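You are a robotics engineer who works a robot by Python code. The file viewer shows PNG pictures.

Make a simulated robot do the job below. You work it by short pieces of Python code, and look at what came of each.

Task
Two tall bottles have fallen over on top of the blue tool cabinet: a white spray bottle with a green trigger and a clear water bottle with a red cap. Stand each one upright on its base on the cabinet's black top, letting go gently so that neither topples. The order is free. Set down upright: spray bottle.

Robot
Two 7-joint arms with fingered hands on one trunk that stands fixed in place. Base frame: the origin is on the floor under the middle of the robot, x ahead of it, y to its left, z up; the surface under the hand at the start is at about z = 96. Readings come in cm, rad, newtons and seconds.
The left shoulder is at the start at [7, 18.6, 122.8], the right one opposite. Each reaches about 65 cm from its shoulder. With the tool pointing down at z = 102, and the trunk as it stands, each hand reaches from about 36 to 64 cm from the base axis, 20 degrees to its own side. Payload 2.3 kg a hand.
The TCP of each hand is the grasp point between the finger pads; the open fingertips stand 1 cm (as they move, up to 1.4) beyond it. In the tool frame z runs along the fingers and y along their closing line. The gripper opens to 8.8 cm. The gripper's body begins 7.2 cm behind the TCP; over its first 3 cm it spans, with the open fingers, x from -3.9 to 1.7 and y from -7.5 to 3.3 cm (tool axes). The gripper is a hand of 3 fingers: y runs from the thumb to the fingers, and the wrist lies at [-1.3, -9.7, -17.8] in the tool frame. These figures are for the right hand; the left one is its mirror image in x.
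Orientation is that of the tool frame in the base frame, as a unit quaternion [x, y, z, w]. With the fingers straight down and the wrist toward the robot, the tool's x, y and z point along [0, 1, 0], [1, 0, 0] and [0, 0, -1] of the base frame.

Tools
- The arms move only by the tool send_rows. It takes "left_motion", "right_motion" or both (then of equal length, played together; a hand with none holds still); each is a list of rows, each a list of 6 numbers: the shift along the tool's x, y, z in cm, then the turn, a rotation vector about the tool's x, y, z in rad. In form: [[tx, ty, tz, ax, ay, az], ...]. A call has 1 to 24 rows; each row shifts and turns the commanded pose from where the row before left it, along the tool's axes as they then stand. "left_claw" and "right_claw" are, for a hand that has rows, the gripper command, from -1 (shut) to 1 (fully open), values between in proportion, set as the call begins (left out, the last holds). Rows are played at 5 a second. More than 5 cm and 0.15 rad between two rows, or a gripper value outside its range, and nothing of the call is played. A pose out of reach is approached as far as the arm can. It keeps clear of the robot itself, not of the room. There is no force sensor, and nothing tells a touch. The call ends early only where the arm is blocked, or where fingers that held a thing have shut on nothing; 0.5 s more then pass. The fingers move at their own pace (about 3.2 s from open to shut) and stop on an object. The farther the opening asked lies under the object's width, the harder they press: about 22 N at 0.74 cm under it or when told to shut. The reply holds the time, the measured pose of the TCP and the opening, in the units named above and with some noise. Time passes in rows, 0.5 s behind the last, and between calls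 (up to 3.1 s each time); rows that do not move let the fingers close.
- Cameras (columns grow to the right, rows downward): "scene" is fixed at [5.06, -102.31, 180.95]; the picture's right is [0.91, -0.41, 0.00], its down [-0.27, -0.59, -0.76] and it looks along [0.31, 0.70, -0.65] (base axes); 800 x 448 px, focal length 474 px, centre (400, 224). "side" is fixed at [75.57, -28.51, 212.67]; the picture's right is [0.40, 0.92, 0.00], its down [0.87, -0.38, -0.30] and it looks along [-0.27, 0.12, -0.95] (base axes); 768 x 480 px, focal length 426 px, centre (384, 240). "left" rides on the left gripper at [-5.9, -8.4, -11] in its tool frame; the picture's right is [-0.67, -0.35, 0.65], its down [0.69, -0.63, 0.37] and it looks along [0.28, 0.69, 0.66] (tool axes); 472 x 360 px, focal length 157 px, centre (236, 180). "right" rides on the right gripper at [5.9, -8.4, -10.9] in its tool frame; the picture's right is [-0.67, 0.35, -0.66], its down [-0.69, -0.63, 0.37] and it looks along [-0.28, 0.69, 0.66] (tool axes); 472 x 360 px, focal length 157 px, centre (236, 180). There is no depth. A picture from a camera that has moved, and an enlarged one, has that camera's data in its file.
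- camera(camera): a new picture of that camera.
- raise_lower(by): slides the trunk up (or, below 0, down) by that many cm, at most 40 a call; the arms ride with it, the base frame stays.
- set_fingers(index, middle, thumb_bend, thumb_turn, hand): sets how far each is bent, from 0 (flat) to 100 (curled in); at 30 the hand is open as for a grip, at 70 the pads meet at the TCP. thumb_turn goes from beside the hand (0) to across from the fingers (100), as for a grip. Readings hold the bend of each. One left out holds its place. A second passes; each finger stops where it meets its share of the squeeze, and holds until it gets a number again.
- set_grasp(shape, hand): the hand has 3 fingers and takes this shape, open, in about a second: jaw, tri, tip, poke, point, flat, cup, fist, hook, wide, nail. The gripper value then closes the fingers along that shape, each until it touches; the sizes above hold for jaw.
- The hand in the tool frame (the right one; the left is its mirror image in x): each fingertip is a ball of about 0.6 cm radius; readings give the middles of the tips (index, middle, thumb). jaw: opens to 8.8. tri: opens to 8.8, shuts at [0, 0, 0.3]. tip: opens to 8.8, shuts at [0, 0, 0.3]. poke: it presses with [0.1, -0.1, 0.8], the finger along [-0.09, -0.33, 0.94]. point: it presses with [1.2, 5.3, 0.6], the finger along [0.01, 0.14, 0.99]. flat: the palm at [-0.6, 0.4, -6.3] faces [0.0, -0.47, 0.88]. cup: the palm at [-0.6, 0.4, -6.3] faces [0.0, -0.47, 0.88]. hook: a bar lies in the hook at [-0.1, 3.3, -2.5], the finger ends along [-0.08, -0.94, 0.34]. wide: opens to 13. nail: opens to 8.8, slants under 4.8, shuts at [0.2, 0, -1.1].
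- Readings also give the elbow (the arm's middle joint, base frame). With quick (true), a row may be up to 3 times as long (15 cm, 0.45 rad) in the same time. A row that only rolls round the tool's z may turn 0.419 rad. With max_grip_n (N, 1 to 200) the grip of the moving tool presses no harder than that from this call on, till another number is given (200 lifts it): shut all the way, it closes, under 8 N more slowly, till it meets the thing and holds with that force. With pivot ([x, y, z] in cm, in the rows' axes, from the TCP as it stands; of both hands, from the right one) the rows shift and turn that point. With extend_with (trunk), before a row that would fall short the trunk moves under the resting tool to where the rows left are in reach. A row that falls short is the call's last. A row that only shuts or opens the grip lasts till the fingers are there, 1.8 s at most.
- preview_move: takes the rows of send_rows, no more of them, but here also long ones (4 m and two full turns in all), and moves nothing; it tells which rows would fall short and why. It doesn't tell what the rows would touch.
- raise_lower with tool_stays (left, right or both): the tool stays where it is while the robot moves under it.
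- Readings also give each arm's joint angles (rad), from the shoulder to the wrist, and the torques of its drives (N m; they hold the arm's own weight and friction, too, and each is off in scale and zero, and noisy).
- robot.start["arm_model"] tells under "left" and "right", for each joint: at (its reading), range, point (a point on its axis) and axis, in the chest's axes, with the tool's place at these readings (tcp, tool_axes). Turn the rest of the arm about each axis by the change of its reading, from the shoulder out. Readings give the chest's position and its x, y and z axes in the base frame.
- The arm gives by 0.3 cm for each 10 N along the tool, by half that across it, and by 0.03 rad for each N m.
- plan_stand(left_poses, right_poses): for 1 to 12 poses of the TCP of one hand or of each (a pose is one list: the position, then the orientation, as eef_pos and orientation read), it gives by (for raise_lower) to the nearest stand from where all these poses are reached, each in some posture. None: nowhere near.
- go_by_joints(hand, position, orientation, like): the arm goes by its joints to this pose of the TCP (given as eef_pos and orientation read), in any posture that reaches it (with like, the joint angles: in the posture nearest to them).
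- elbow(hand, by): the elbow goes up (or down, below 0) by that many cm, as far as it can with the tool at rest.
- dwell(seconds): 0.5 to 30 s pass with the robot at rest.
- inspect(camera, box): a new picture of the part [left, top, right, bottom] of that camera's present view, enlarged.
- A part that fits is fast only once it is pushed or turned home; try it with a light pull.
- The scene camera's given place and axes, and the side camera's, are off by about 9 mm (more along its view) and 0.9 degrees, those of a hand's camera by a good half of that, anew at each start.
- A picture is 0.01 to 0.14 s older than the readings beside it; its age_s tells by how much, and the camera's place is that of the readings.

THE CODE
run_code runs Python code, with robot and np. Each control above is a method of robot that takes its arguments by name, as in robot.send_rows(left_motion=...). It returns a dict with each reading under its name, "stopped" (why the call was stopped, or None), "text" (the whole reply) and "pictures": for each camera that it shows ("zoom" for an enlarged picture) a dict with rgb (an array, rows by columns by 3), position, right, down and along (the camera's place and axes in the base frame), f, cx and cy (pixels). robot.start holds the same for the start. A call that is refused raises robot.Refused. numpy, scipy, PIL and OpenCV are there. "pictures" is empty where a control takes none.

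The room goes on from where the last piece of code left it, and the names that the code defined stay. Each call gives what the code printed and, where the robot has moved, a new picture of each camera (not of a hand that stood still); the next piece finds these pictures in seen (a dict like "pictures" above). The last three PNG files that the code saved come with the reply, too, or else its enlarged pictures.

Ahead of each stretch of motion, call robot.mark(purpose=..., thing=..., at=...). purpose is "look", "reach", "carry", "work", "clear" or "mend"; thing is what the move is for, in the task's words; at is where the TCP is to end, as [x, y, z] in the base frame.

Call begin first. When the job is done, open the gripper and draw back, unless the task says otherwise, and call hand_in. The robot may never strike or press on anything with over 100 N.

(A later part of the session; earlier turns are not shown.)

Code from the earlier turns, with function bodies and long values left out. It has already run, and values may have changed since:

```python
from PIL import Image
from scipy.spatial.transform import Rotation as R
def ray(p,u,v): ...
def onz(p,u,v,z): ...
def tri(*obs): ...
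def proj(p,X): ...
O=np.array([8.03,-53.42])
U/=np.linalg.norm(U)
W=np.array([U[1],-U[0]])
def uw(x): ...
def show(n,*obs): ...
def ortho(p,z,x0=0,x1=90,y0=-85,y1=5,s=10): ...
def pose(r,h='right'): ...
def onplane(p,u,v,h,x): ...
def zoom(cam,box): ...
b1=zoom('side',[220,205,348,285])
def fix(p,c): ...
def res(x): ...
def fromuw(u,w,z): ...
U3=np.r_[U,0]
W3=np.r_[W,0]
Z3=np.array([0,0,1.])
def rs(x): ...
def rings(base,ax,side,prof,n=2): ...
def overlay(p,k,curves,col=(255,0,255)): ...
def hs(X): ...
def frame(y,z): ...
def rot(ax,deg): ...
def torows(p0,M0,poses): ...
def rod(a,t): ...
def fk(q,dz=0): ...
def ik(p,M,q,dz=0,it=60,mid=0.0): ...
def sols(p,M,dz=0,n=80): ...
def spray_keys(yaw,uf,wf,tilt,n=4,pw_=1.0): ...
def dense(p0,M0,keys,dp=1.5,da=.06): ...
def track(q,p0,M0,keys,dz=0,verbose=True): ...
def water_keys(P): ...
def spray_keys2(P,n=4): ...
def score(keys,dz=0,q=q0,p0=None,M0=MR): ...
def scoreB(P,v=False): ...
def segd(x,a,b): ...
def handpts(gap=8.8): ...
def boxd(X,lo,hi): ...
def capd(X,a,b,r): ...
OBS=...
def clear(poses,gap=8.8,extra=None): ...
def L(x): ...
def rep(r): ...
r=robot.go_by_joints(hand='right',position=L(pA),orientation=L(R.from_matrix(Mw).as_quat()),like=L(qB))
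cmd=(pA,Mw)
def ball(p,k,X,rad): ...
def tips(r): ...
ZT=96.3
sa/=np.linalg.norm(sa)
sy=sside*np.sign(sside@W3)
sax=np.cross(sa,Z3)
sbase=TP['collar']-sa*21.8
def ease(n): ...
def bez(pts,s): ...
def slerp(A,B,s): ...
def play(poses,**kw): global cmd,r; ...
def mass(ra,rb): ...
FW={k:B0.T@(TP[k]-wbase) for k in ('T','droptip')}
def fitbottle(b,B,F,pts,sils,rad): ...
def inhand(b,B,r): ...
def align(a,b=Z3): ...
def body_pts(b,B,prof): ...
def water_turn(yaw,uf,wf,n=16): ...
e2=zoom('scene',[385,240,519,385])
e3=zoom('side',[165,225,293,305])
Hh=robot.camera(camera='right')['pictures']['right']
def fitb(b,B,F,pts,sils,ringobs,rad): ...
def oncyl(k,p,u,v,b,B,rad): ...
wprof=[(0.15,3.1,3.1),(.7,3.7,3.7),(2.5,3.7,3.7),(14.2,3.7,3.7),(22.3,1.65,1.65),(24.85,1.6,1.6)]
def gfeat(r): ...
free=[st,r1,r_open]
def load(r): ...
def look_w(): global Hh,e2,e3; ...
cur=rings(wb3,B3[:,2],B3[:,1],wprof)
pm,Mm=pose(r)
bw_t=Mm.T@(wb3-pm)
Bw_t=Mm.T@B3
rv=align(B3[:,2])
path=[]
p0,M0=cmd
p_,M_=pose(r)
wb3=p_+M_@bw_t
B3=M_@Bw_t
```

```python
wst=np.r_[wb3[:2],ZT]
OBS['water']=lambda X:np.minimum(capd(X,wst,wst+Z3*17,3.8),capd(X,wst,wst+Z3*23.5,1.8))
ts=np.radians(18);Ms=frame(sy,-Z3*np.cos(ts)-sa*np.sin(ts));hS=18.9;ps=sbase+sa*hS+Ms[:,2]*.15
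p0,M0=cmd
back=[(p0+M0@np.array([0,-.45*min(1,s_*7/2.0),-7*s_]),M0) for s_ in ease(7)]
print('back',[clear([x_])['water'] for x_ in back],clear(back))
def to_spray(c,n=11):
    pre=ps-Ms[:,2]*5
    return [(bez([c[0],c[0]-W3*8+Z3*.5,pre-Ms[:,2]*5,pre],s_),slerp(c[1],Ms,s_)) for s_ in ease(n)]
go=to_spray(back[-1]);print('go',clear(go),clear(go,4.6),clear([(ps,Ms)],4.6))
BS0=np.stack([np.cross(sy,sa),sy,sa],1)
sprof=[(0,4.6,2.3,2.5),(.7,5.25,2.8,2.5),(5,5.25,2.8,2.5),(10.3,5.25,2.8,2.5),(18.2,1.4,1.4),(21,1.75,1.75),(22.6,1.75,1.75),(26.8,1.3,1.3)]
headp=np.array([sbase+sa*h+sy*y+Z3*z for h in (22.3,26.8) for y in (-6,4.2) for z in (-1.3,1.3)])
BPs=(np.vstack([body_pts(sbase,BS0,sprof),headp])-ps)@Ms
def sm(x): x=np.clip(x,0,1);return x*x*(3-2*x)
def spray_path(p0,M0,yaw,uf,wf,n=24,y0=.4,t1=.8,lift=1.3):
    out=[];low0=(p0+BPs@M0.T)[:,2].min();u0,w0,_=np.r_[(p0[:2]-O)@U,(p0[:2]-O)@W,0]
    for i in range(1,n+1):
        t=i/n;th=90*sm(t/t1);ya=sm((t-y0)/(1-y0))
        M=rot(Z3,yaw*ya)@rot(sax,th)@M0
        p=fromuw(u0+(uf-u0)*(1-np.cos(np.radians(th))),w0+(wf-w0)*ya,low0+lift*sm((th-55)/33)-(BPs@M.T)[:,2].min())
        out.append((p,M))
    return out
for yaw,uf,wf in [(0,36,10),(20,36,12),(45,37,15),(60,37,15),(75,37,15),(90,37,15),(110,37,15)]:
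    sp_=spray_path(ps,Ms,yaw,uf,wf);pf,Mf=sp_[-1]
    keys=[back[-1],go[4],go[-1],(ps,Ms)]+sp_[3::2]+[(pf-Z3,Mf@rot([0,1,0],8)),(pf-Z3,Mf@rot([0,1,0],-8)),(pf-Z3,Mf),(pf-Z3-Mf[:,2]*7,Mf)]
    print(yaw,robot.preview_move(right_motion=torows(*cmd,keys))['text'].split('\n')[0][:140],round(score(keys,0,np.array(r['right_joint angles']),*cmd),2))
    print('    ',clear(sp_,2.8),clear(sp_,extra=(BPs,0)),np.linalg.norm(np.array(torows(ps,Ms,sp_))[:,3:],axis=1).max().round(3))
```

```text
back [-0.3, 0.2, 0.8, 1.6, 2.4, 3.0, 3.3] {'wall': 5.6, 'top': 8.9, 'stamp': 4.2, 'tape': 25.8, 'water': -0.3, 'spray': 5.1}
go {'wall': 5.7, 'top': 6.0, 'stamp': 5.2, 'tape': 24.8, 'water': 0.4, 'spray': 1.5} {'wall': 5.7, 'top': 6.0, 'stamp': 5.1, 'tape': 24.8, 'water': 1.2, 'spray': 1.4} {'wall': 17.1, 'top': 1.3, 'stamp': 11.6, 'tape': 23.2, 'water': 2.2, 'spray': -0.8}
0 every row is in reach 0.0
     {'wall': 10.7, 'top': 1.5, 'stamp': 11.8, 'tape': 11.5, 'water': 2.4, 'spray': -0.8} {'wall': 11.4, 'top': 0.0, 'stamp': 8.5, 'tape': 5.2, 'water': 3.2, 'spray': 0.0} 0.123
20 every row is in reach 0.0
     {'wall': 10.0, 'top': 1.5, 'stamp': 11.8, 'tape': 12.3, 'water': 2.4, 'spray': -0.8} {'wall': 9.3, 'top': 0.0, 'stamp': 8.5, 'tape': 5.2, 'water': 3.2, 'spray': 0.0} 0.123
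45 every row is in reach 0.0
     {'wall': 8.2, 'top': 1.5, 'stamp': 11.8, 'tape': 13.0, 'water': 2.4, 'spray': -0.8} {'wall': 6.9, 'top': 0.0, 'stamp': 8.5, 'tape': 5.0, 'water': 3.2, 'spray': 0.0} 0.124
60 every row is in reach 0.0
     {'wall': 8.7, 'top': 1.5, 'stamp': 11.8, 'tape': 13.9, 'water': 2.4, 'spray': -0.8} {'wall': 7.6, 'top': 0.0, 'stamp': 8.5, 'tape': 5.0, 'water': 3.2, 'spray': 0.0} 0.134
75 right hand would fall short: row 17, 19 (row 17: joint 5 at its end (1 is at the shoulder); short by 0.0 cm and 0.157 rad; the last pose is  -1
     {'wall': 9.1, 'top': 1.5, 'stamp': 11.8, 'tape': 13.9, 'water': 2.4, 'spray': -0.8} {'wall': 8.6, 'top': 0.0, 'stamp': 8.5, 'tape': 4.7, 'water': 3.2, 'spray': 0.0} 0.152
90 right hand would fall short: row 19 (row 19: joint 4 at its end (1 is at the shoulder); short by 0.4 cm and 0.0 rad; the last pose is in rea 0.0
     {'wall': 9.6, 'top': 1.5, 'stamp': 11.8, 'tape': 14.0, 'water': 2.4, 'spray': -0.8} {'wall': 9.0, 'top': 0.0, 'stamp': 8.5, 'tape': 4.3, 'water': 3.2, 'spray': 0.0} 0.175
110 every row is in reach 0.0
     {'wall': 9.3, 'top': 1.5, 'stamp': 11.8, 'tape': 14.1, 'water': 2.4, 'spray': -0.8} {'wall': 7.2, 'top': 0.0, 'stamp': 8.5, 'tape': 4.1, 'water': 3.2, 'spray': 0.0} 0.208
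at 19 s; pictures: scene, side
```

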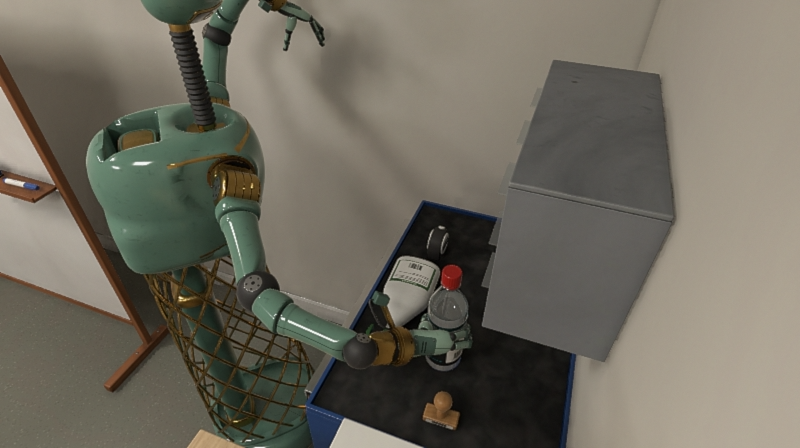

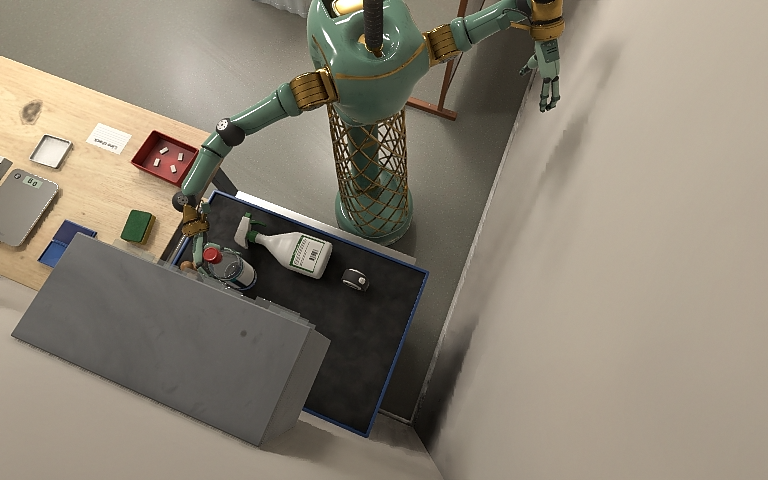

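```python
robot.mark(purpose='clear',thing='water bottle',at=L(back[-1][0]))
play([cmd],right_claw=1);load(r)
assert r['right_finger_gap']>8.5
free.append(r)
play(back);free.append(r)
wb3=wst-Z3*.5;B3=np.eye(3);look_w()
```

```text
max step 0.0 0.0
t 20.5 stop None pos [ 37.51 -54.47 106.62] uw [ 20.2  21.5 106.6] err [ 0.15  0.06 -0.  ] [0.05 0.14 0.03] gap 7.97 [31.0, 30.0, 35.0, 97.0] [[0.46, 4.9, 0.18], [-0.97, 4.95, 0.28], [-0.03, -4.92, 0.1]]
  q [2.695, 1.894, 0.576, 0.869, -0.67, -0.869, -0.178] tau [1.42, -6.22, 2.64, 0.83, 0.34, 0.23, 0.07] elb [5.95, -40.63, 116.45] chest [0.27, -0.26, 122.83]
load -0.05 J [ 2.96 -3.16  3.29  1.01  1.6   0.2   0.3 ] d [-0.32  0.2   0.01  0.03 -0.11  0.13  0.07]
Traceback (most recent call last):
  File "code39", line 3, in <module>
    assert r['right_finger_gap']>8.5
           ^^^^^^^^^^^^^^^^^^^^^^^^^
AssertionError
at 20 s; pictures: scene, right, side
```

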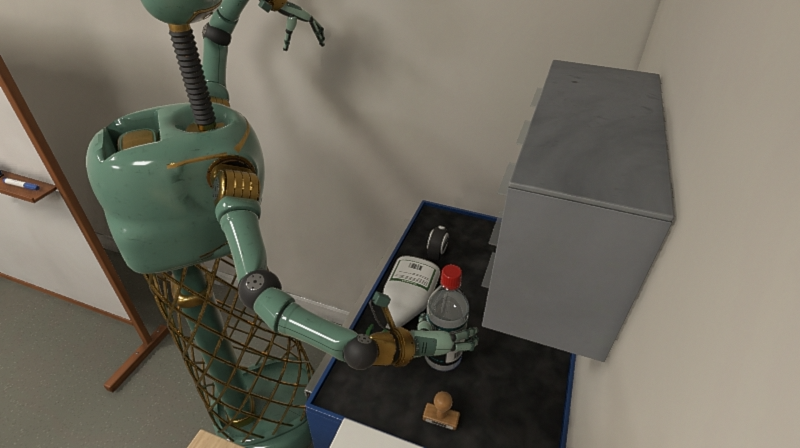

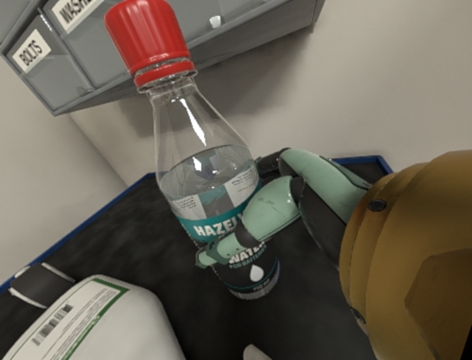

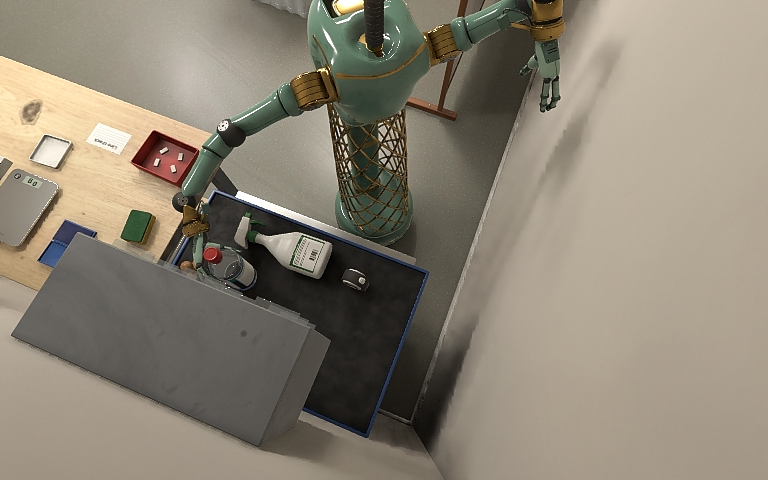

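```python
e3=zoom('side',[185,238,265,288]);e2=zoom('scene',[390,300,524,375])
```

```text
at 23 s; pictures: 118_zoom.png, 119_zoom.png
```

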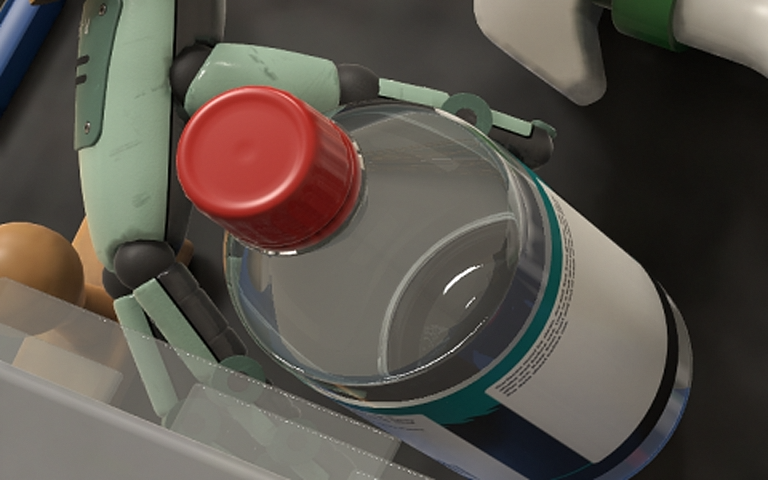

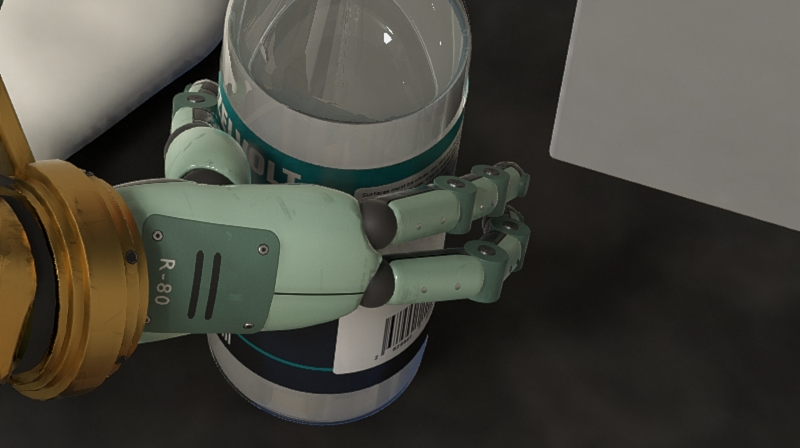

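```python
p0,M0=cmd
back=[(p0+M0@np.array([0,-.5*min(1,s_*7/1.0),-7*s_]),M0) for s_ in ease(7)]
robot.mark(purpose='clear',thing='water bottle',at=L(back[-1][0]))
play(back);load(r);free.append(r)
wb3=wst-Z3*.5;B3=np.eye(3);look_w()
```

```text
max step 1.49 0.0
t 24.4 stop None pos [ 32.33 -58.17 109.95] uw [ 14.   20.4 110. ] err [-0.01  0.01  0.06] [-0.01  0.12  0.12] gap 8.55 [31.0, 30.0, 30.0, 97.0] [[0.46, 4.9, 0.18], [-0.97, 4.95, 0.28], [-0.03, -4.92, 0.1]]
  q [2.707, 1.775, 0.635, 0.485, -0.609, -1.194, -0.286] tau [1.37, -7.54, 1.58, 0.45, 0.56, 0.0, -0.01] elb [7.35, -41.56, 119.15] chest [0.37, -0.12, 122.98]
load 0.03 J [ 2.45 -3.51  2.73  0.73  1.83  0.    0.3 ] d [ 0.05 -0.64 -0.36 -0.21  0.01 -0.04 -0.01]
at 24 s; pictures: scene, right, side, o1.png, o2.png, o3.png
```

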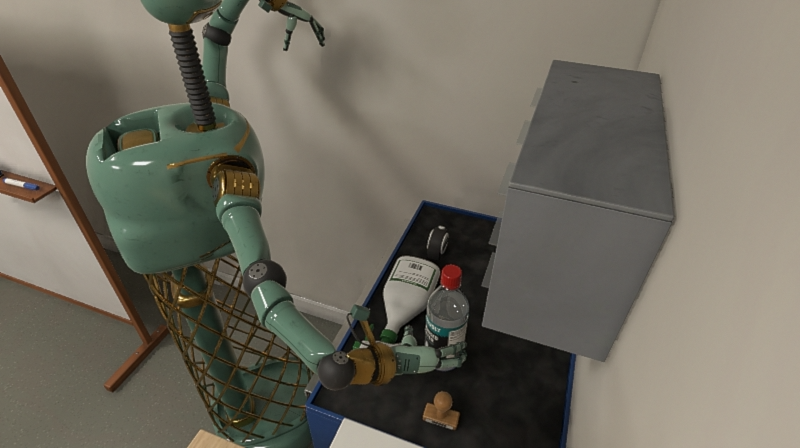

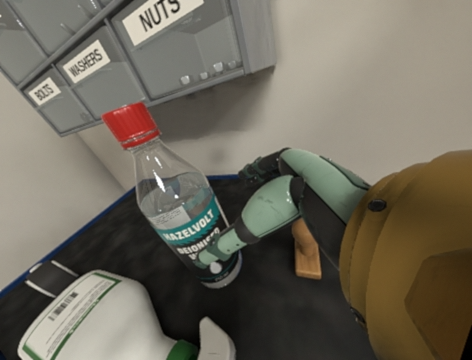

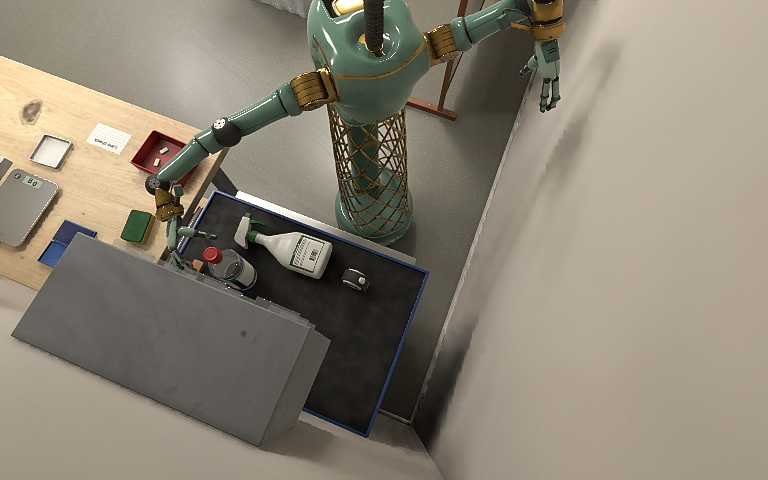

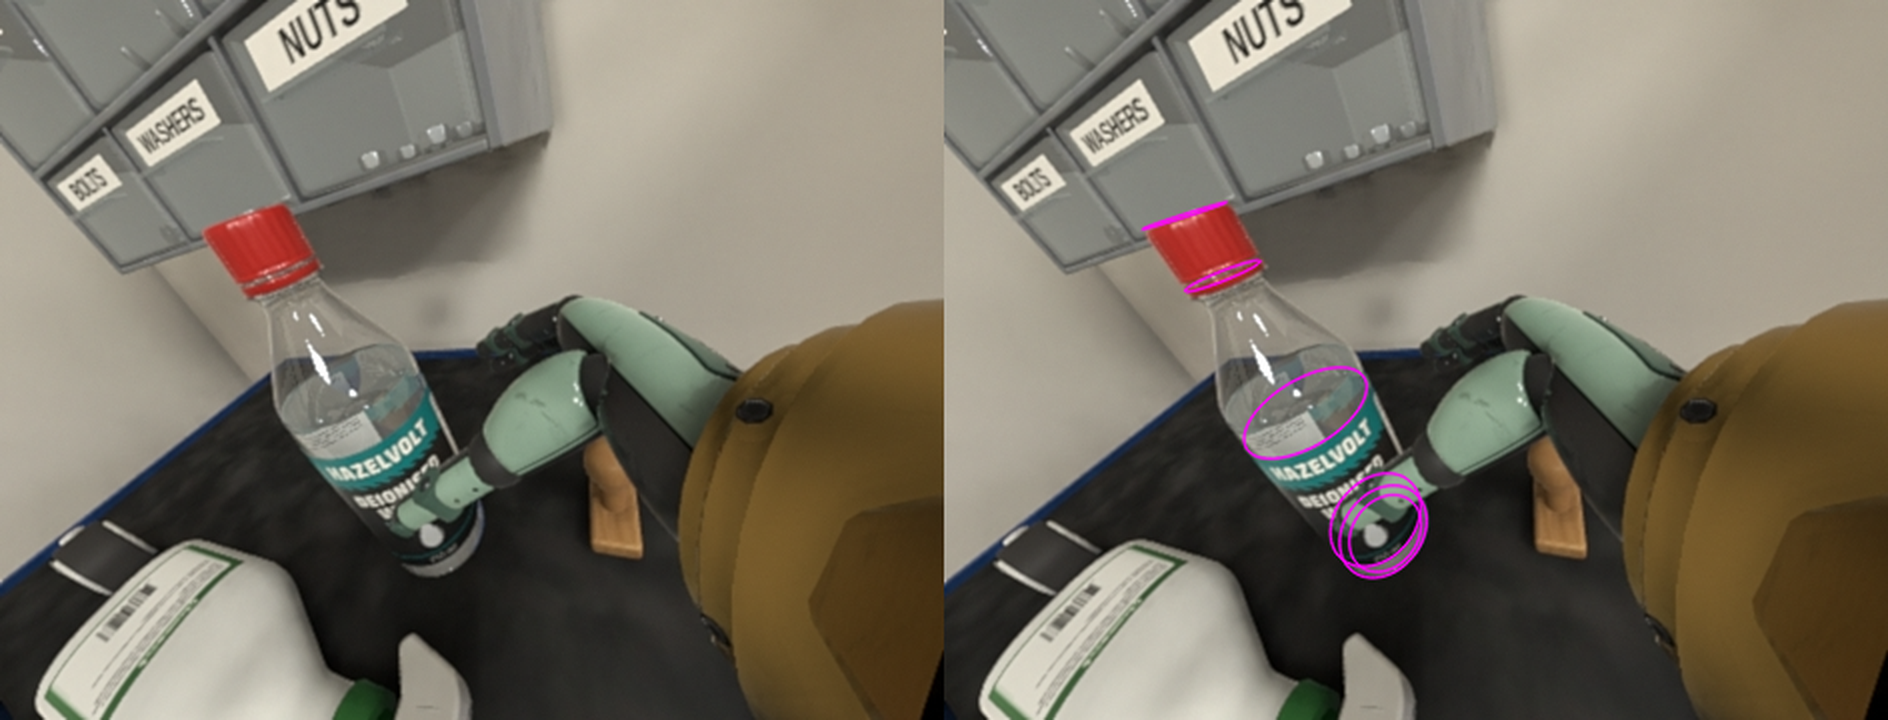

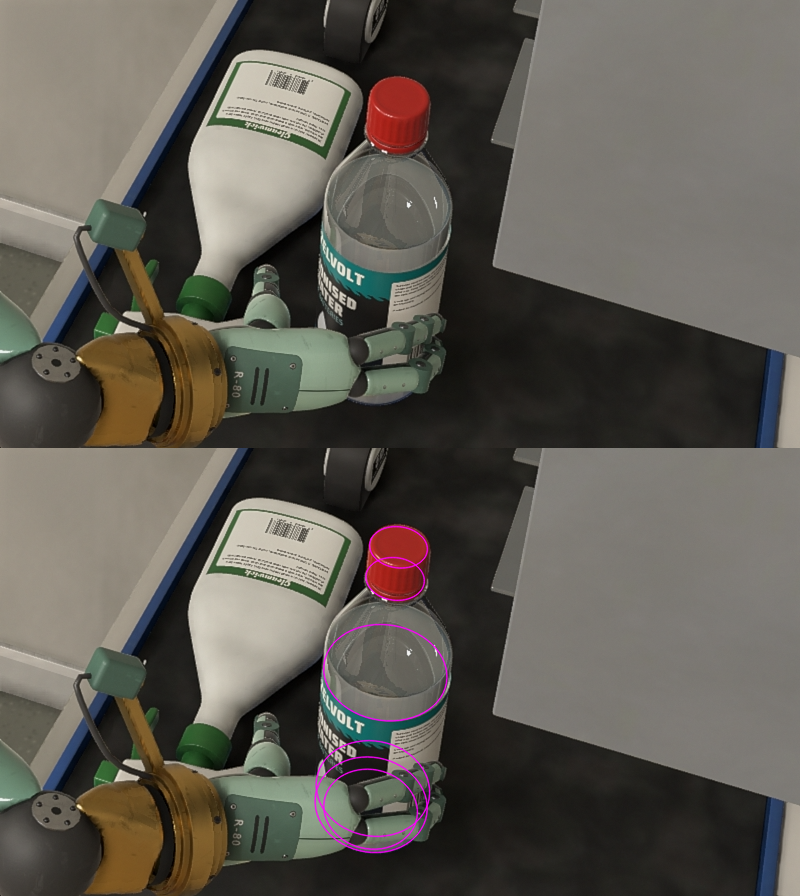

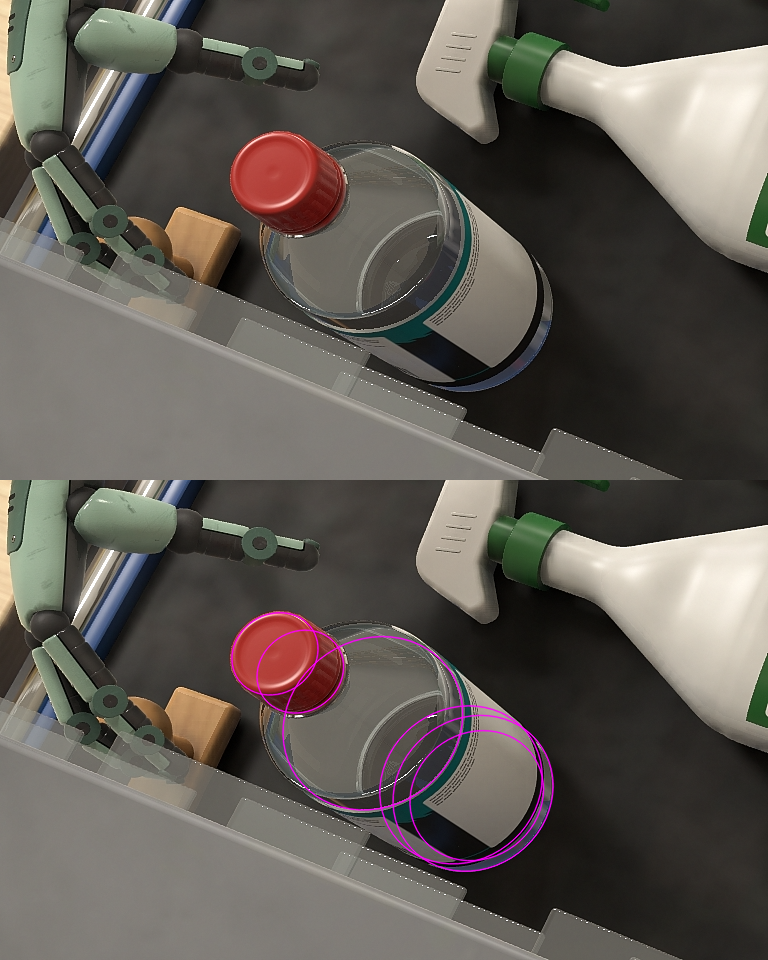

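```python
def to_spray(c,n=13):
    pre=ps-Ms[:,2]*4.5
    return [(bez([c[0],c[0]-W3*4-U3*2+Z3*.5,fromuw(12.5,8,110),pre-Ms[:,2]*3.5-W3*1,pre],s_),slerp(c[1],Ms,s_)) for s_ in ease(n)]
go=to_spray(cmd)
print([clear([x_],max(4.6,8.8-.45*i))['water'] for i,x_ in enumerate(go)],clear(go,6))
for yaw,uf,wf in [(0,36,10),(0,38,14),(20,36,12),(30,38,16),(45,37,15),(60,37,15),(60,38,17),(75,38,17),(90,38,17),(110,37,15),(120,38,16)]:
    sp_=spray_path(ps,Ms,yaw,uf,wf);pf,Mf=sp_[-1]
    keys=[go[3],go[6],go[9],go[-1],(ps,Ms)]+sp_[3::2]+[(pf-Z3,Mf@rot([0,1,0],8)),(pf-Z3,Mf@rot([0,1,0],-8)),(pf-Z3,Mf),(pf-Z3-Mf[:,2]*7,Mf)]
    print(yaw,uf,wf,robot.preview_move(right_motion=torows(*cmd,keys))['text'].split('\n')[0][:140])
sp_=spray_path(ps,Ms,110,37,15);track(np.array(r['right_joint angles']),*cmd,[go[3],go[6],go[9],go[-1],(ps,Ms)]+sp_[3::2]);
```

```text
[3.2, 2.8, 2.5, 2.4, 2.6, 3.0, 3.5, 3.9, 3.7, 3.3, 2.8, 2.5, 2.4] {'wall': 5.7, 'top': 5.5, 'stamp': 5.0, 'tape': 24.6, 'water': 2.2, 'spray': 0.9}
0 36 10 every row is in reach
0 38 14 right hand would fall short: row 20 (row 20: the arm is stretched; short by 3.6 cm and 0.0 rad; no clear posture reaches the last pose from 
20 36 12 every row is in reach
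30 38 16 every row is in reach
45 37 15 every row is in reach
60 37 15 every row is in reach
60 38 17 every row is in reach
75 38 17 right hand would fall short: row 18 (row 18: joint 5 at its end (1 is at the shoulder); short by 0.1 cm and 0.157 rad; another posture of th
90 38 17 every row is in reach
110 37 15 every row is in reach
120 38 16 every row is in reach
1 [ 2.09  2.03  1.33  1.07 -0.94 -1.05 -0.04] elb [  0. -40. 118.] e 0.0 m 0.54
2 [ 1.81  2.26  1.48  1.67 -1.23 -0.89  0.25] elb [ -5. -38. 120.] e 0.0 m 0.3
3 [ 1.59  2.21  1.47  1.96 -1.64 -0.74  0.67] elb [ -5. -38. 122.] e 0.0 m 0.36
4 [ 1.54  2.12  1.45  1.99 -1.84 -0.75  0.84] elb [ -3. -39. 123.] e 0.0 m 0.45
5 [ 1.56  2.05  1.25  1.98 -2.06 -0.61  1.03] elb [ -2. -40. 122.] e 0.0 m 0.52
6 [ 1.55  2.    1.44  2.08 -2.12 -0.94  1.07] elb [ -0. -40. 123.] e 0.0 m 0.43
7 [ 1.55  1.87  1.6   2.13 -2.15 -1.28  1.08] elb [  2. -41. 123.] e 0.0 m 0.38
8 [ 1.57  1.64  1.73  2.12 -2.19 -1.68  1.06] elb [  8. -42. 123.] e 0.0 m 0.33
9 [ 1.68  1.35  1.67  2.02 -2.26 -2.01  0.99] elb [ 14. -40. 124.] e 0.0 m 0.0
10 [ 2.07  1.11  1.17  1.94 -2.21 -2.01  0.94] elb [ 18. -38. 128.] e 0.0 m 0.0
11 [ 2.09  1.02  1.11  2.01 -2.34 -1.95  0.74] elb [ 19. -37. 129.] e 0.001 m 0.06
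12 [ 2.14  1.11  1.02  2.2  -2.58 -1.75  0.51] elb [ 18. -38. 128.] e 0.0 m 0.26
13 [ 2.2   1.42  0.94  2.32 -2.83 -1.32  0.21] elb [ 12. -41. 125.] e 0.0 m 0.03
14 [ 2.23  1.74  1.    2.24 -2.63 -0.72 -0.32] elb [  6. -42. 121.] e 0.0 m 0.24
15 [ 2.04  1.8   1.2   2.03 -1.83 -0.38 -1.16] elb [  5. -41. 121.] e 0.001 m 0.48
16 [ 2.04  1.79  1.21  1.92 -1.31 -0.39 -1.7 ] elb [  5. -41. 121.] e 0.0 m 0.59
at 24 s; pictures: scene, side
```

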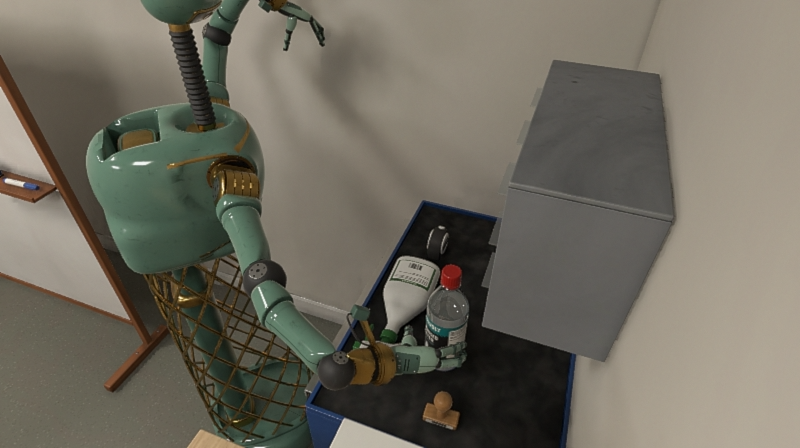

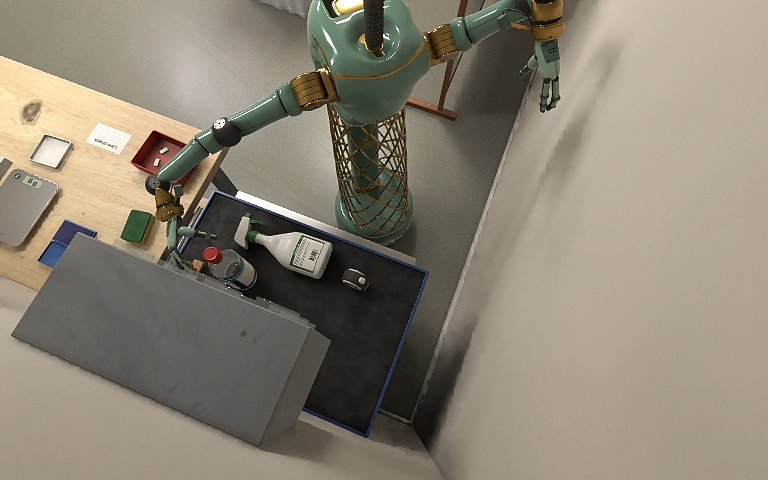

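```python
robot.mark(purpose='reach',thing='spray bottle',at=L(ps))
play(go,right_claw=0.03);load(r);free.append(r)
e2=zoom('scene',[325,295,459,370]);e3=zoom('side',[205,195,333,275]);e1=zoom('right',[140,150,310,320])
cur=rings(sbase,sa,sy,sprof[3:7])
Image.fromarray(np.hstack([e1['rgb'],overlay(e1,'h',cur+[ball(e1,'h',X+(ps-cmd[0]),.6) for X in tips(r)])])).resize((1888,720),Image.LANCZOS).save('o1.png')
Image.fromarray(overlay(e2,'s',[ball(e2,'s',X+k*(ps-cmd[0]),.6) for X in tips(r) for k in (0,1)])).save('o2.png')
Image.fromarray(np.vstack([overlay(e3,'d',[ball(e3,'d',X,.6) for X in tips(r)]),overlay(b1,'d',[ball(b1,'d',X+(ps-cmd[0]),.6) for X in tips(r)])])).save('o3.png')
```

```text
max step 2.18 0.089
t 27.9 stop None pos [ 29.19 -45.99 103.29] uw [ 20.3   9.6 103.3] err [ 0.07 -0.02  0.04] [ 0.31  0.07 -0.19] gap 4.46 [50.0, 50.0, 50.0, 100.0] [[0.57, 2.89, 0.22], [-0.95, 2.92, 0.37], [-0.02, -2.86, 0.18]]
  q [1.58, 2.133, 1.435, 1.998, -1.84, -0.771, 0.827] tau [0.4, -0.6, 2.86, -0.14, 0.01, 0.47, 0.0] elb [-3.23, -39.18, 122.35] chest [0.17, -0.16, 122.87]
load 0.04 J [ 2.15 -0.02  3.25  0.16 -0.01  1.13  0.16] d [ 0.42 -0.55 -0.24 -0.26  0.07  0.15 -0.01]
at 28 s; pictures: scene, right, side, o1.png, o2.png, o3.png
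```

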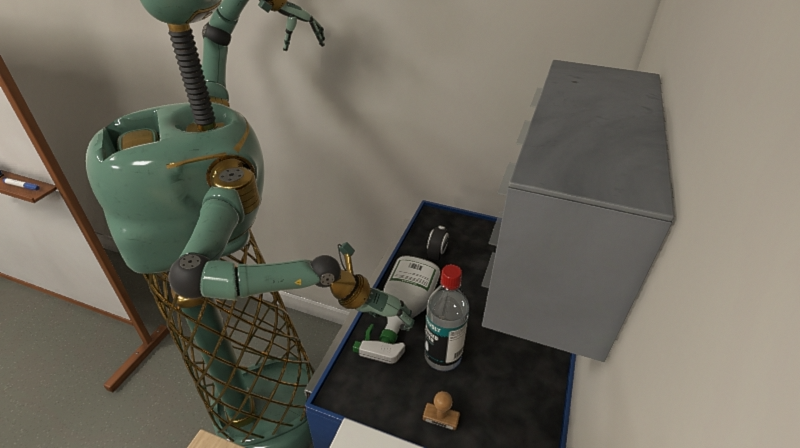

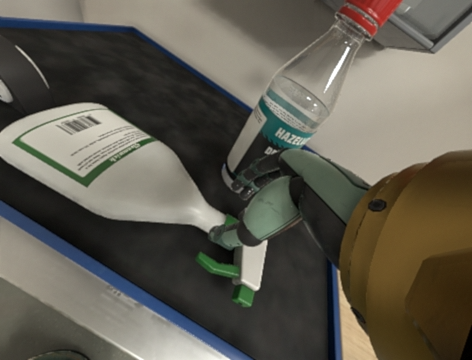

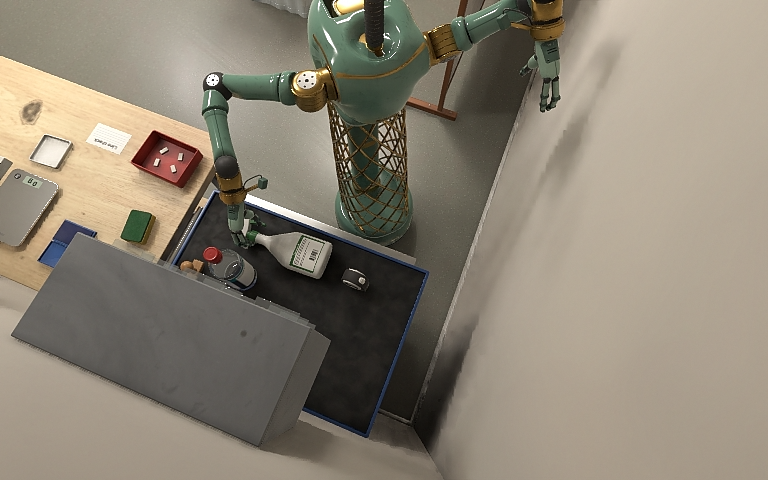

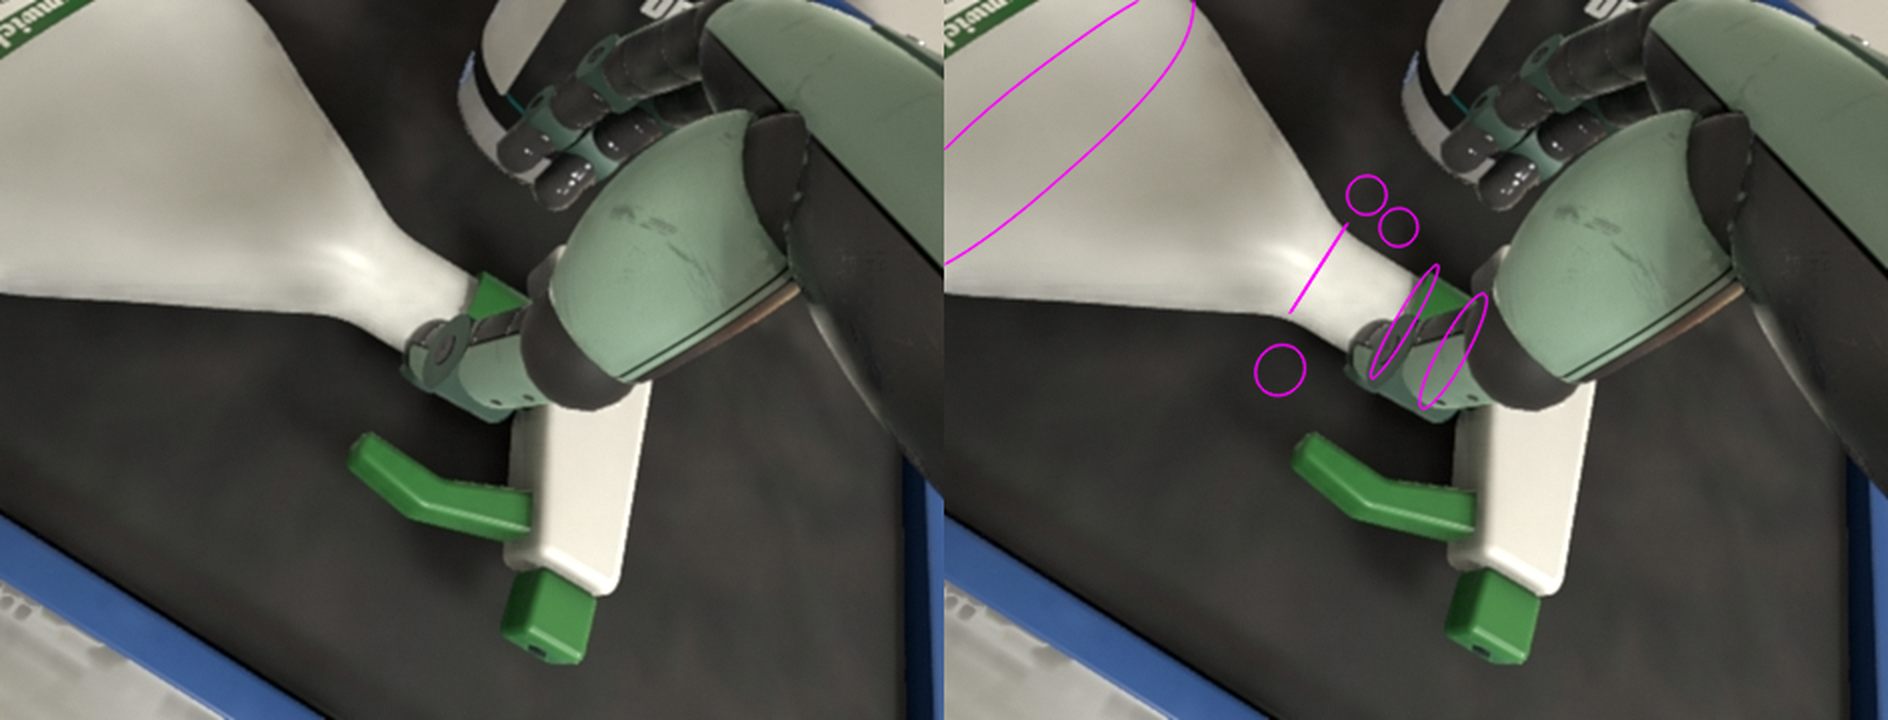

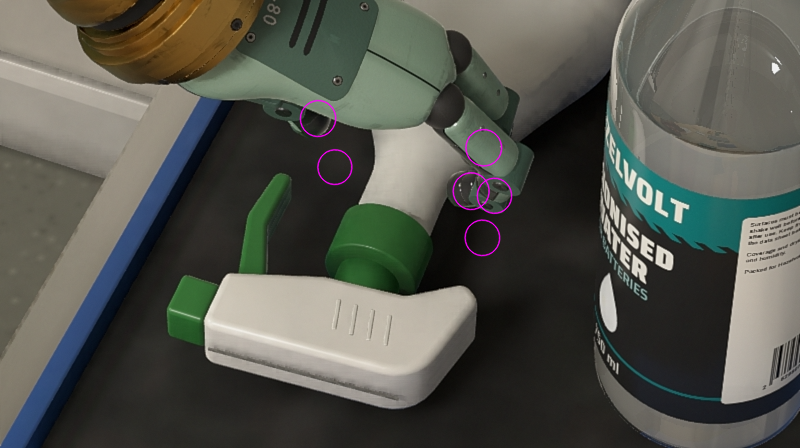

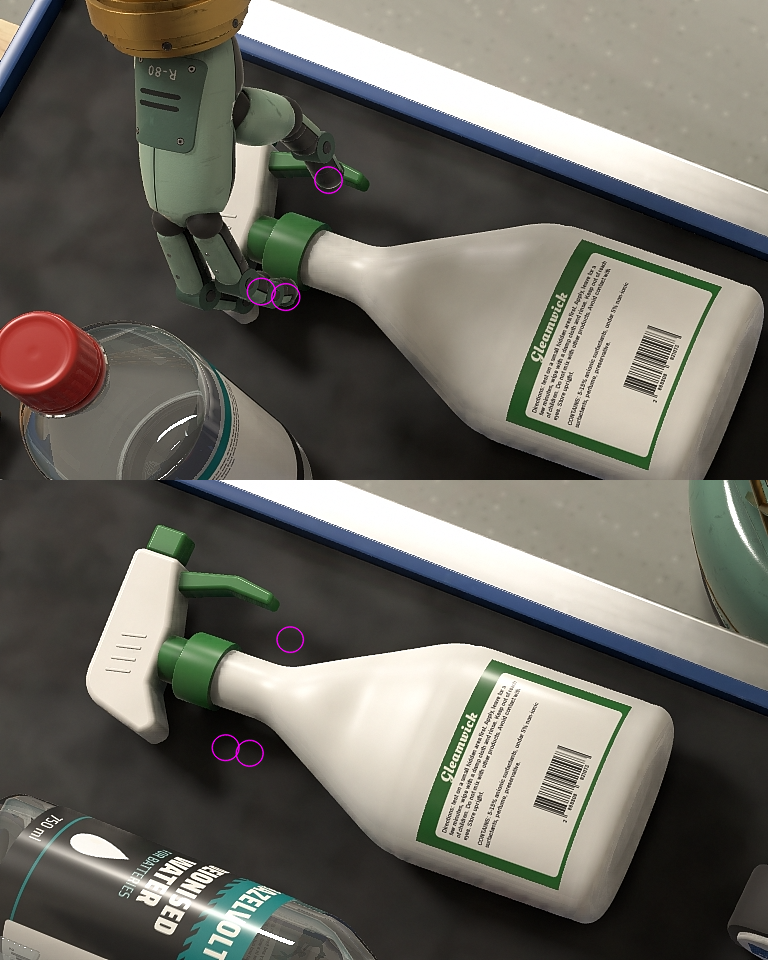

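```python
X,e_=tri((fix(e3,'d'),326,146),(fix(e1,'h'),223,174));pm,Mm=pose(r);print('thumb IP disc',Mm.T@(X-pm),e_)
Tt,e_=tri((fix(e3,'d'),362,182),(fix(e1,'h'),183,222),(fix(e2,'s'),280,178));print('trigger tip',hs(Tt),Tt[2],e_)
hS=19.15;ps=sbase+sa*hS+Ms[:,2]*.25
print('trigger tip in tool at grasp',Ms.T@(Tt-ps))
BPs=(np.vstack([body_pts(sbase,BS0,sprof),headp])-ps)@Ms
qn=np.array(r['right_joint angles'])
for yaw,uf,wf,y0,t1 in [(50,36,15,.25,.9),(60,36,16,.2,.9),(60,36,16,.3,.85),(70,36,16,.2,.9),(100,36,16,.2,.9),(110,36,15,.2,.9),(110,36,15,.3,.85),(115,37,14,.25,.9),(125,37,13,.25,.9)]:
    sp_=spray_path(ps,Ms,yaw,uf,wf,y0=y0,t1=t1);pf,Mf=sp_[-1]
    keys=[(ps,Ms)]+sp_[3::2]+[(pf-Z3,Mf@rot([0,1,0],8)),(pf-Z3,Mf@rot([0,1,0],-8)),(pf-Z3,Mf),(pf-Z3-Mf[:,2]*7,Mf)]
    print(yaw,uf,wf,y0,robot.preview_move(right_motion=torows(*cmd,keys))['text'].split('\n')[0][:140],round(score(keys[:-4],0,qn,*cmd),2),round(score(keys,0,qn,*cmd),2))
    print('    ',clear(sp_,2.8),clear(sp_,extra=(BPs,0)),np.linalg.norm(np.array(torows(ps,Ms,sp_))[:,3:],axis=1).max().round(3))
```

```text
thumb IP disc [ 0.74 -3.82 -1.8 ] [0.01, 0.01]
trigger tip (np.float64(20.23), np.float64(-4.15)) 99.36 [0.11, 0.1, 0.12]
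trigger tip in tool at grasp [-0.95 -4.15 -0.81]
50 36 15 0.25 every row is in reach 0.0 0.0
     {'wall': 8.4, 'top': 1.4, 'stamp': 11.6, 'tape': 14.5, 'water': 2.4, 'spray': -0.8} {'wall': 7.2, 'top': 0.0, 'stamp': 8.5, 'tape': 5.1, 'water': 1.9, 'spray': 0.0} 0.126
60 36 16 0.2 every row is in reach 0.0 0.0
     {'wall': 7.6, 'top': 1.4, 'stamp': 11.6, 'tape': 14.6, 'water': 2.3, 'spray': -0.8} {'wall': 6.7, 'top': 0.0, 'stamp': 8.5, 'tape': 5.1, 'water': 0.9, 'spray': 0.0} 0.132
60 36 16 0.3 every row is in reach 0.0 0.0
     {'wall': 7.6, 'top': 1.4, 'stamp': 11.6, 'tape': 14.5, 'water': 2.4, 'spray': -0.8} {'wall': 6.7, 'top': 0.0, 'stamp': 8.5, 'tape': 5.1, 'water': 2.5, 'spray': 0.0} 0.136
70 36 16 0.2 right hand would fall short: row 14 (row 14: joint 5 at its end (1 is at the shoulder); short by 0.2 cm and 0.14 rad; another posture of the 0.01 -1
     {'wall': 7.9, 'top': 1.4, 'stamp': 11.6, 'tape': 14.7, 'water': 2.3, 'spray': -0.8} {'wall': 7.0, 'top': 0.0, 'stamp': 8.5, 'tape': 5.1, 'water': 0.7, 'spray': 0.0} 0.14
100 36 16 0.2 every row is in reach 0.25 0.0
     {'wall': 8.6, 'top': 1.4, 'stamp': 11.6, 'tape': 15.0, 'water': 2.3, 'spray': -0.8} {'wall': 7.1, 'top': 0.0, 'stamp': 8.5, 'tape': 5.1, 'water': 0.2, 'spray': 0.0} 0.169
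110 36 15 0.2 every row is in reach 0.23 0.23
     {'wall': 9.2, 'top': 1.4, 'stamp': 11.6, 'tape': 15.0, 'water': 2.3, 'spray': -0.8} {'wall': 7.3, 'top': 0.0, 'stamp': 8.5, 'tape': 5.1, 'water': 0.2, 'spray': 0.0} 0.18
110 36 15 0.3 every row is in reach 0.12 0.12
     {'wall': 9.2, 'top': 1.4, 'stamp': 11.6, 'tape': 14.9, 'water': 2.4, 'spray': -0.8} {'wall': 7.3, 'top': 0.0, 'stamp': 8.5, 'tape': 5.1, 'water': 2.2, 'spray': 0.0} 0.193
115 37 14 0.25 every row is in reach 0.19 0.19
     {'wall': 10.0, 'top': 1.4, 'stamp': 11.6, 'tape': 14.5, 'water': 2.4, 'spray': -0.8} {'wall': 7.9, 'top': 0.0, 'stamp': 8.5, 'tape': 4.3, 'water': 1.1, 'spray': 0.0} 0.192
125 37 13 0.25 every row is in reach 0.17 0.12
     {'wall': 10.7, 'top': 1.4, 'stamp': 11.6, 'tape': 14.6, 'water': 2.4, 'spray': -0.8} {'wall': 8.1, 'top': 0.0, 'stamp': 8.5, 'tape': 4.5, 'water': 1.1, 'spray': 0.0} 0.205
at 28 s; pictures: scene, side
```

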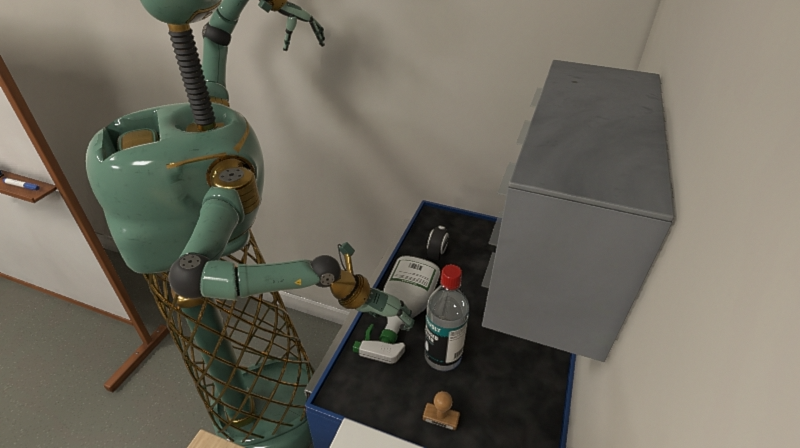

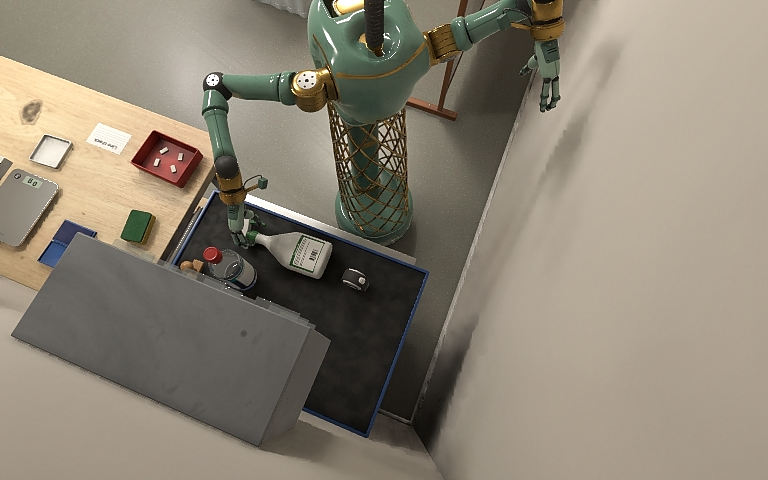

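```python
hS=18.85;ps=sbase+sa*hS+Ms[:,2]*.15
robot.mark(purpose='reach',thing='spray bottle',at=L(ps))
p0,M0=cmd
play([(p0+(ps-p0)*s_,Ms) for s_ in ease(6)],right_claw=-0.07);load(r);free.append(r)
pm,Mm=pose(r)
assert r['stopped'] is None and np.linalg.norm(pm-ps)<.3
ea=zoom('right',[140,150,310,320])
play([cmd],right_claw=-1);load(r);r_s=r
e2=zoom('scene',[325,295,459,370]);e3=zoom('side',[205,195,333,275]);e1=zoom('right',[140,150,310,320]);Hs=robot.camera(camera='right')['pictures']['right']
Image.fromarray(np.hstack([ea['rgb'],e1['rgb']])).resize((1888,720),Image.LANCZOS).save('o1.png')
Image.fromarray(e2['rgb']).save('o2.png');Image.fromarray(e3['rgb']).save('o3.png')
```

```text
max step 1.09 0.0
t 29.4 stop None pos [ 30.06 -44.9   98.91] uw [21.7  9.4 98.9] err [-0.04  0.01 -0.06] [ 0.2   0.03 -0.2 ] gap 4.13 [51.0, 51.0, 51.0, 100.0] [[0.58, 2.6, 0.34], [-1.04, 2.64, 0.35], [0.03, -2.7, 0.23]]
  q [1.602, 2.059, 1.225, 1.981, -2.053, -0.628, 1.011] tau [0.35, -0.39, 2.83, 0.01, -0.07, 0.42, 0.0] elb [-1.92, -39.55, 121.55] chest [0.19, -0.17, 122.87]
load -0.02 J [ 2.25 -0.08  3.19  0.36 -0.1   1.08  0.16] d [-0.05 -0.21 -0.21 -0.27  0.02  0.11 -0.01]
max step 0.0 0.0
t 31.0 stop None pos [ 30.04 -44.91  98.91] uw [21.6  9.4 98.9] err [-0.06  0.   -0.06] [ 0.2   0.03 -0.2 ] gap 2.22 [60.0, 60.0, 58.0, 100.0] [[0.49, 1.62, 0.34], [-1.04, 1.65, 0.36], [-0.02, -1.85, 0.21]]
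  q [1.602, 2.059, 1.225, 1.981, -2.051, -0.628, 1.011] tau [0.51, -0.38, 3.02, 0.22, -0.09, 0.36, 0.01] elb [-1.92, -39.55, 121.55] chest [0.17, -0.17, 122.87]
load 0.03 J [ 2.25 -0.08  3.19  0.36 -0.09  1.08  0.16] d [ 0.14 -0.2   0.01 -0.05 -0.    0.05  0.  ]
at 31 s; pictures: scene, right, side, o1.png, o2.png, o3.png
```

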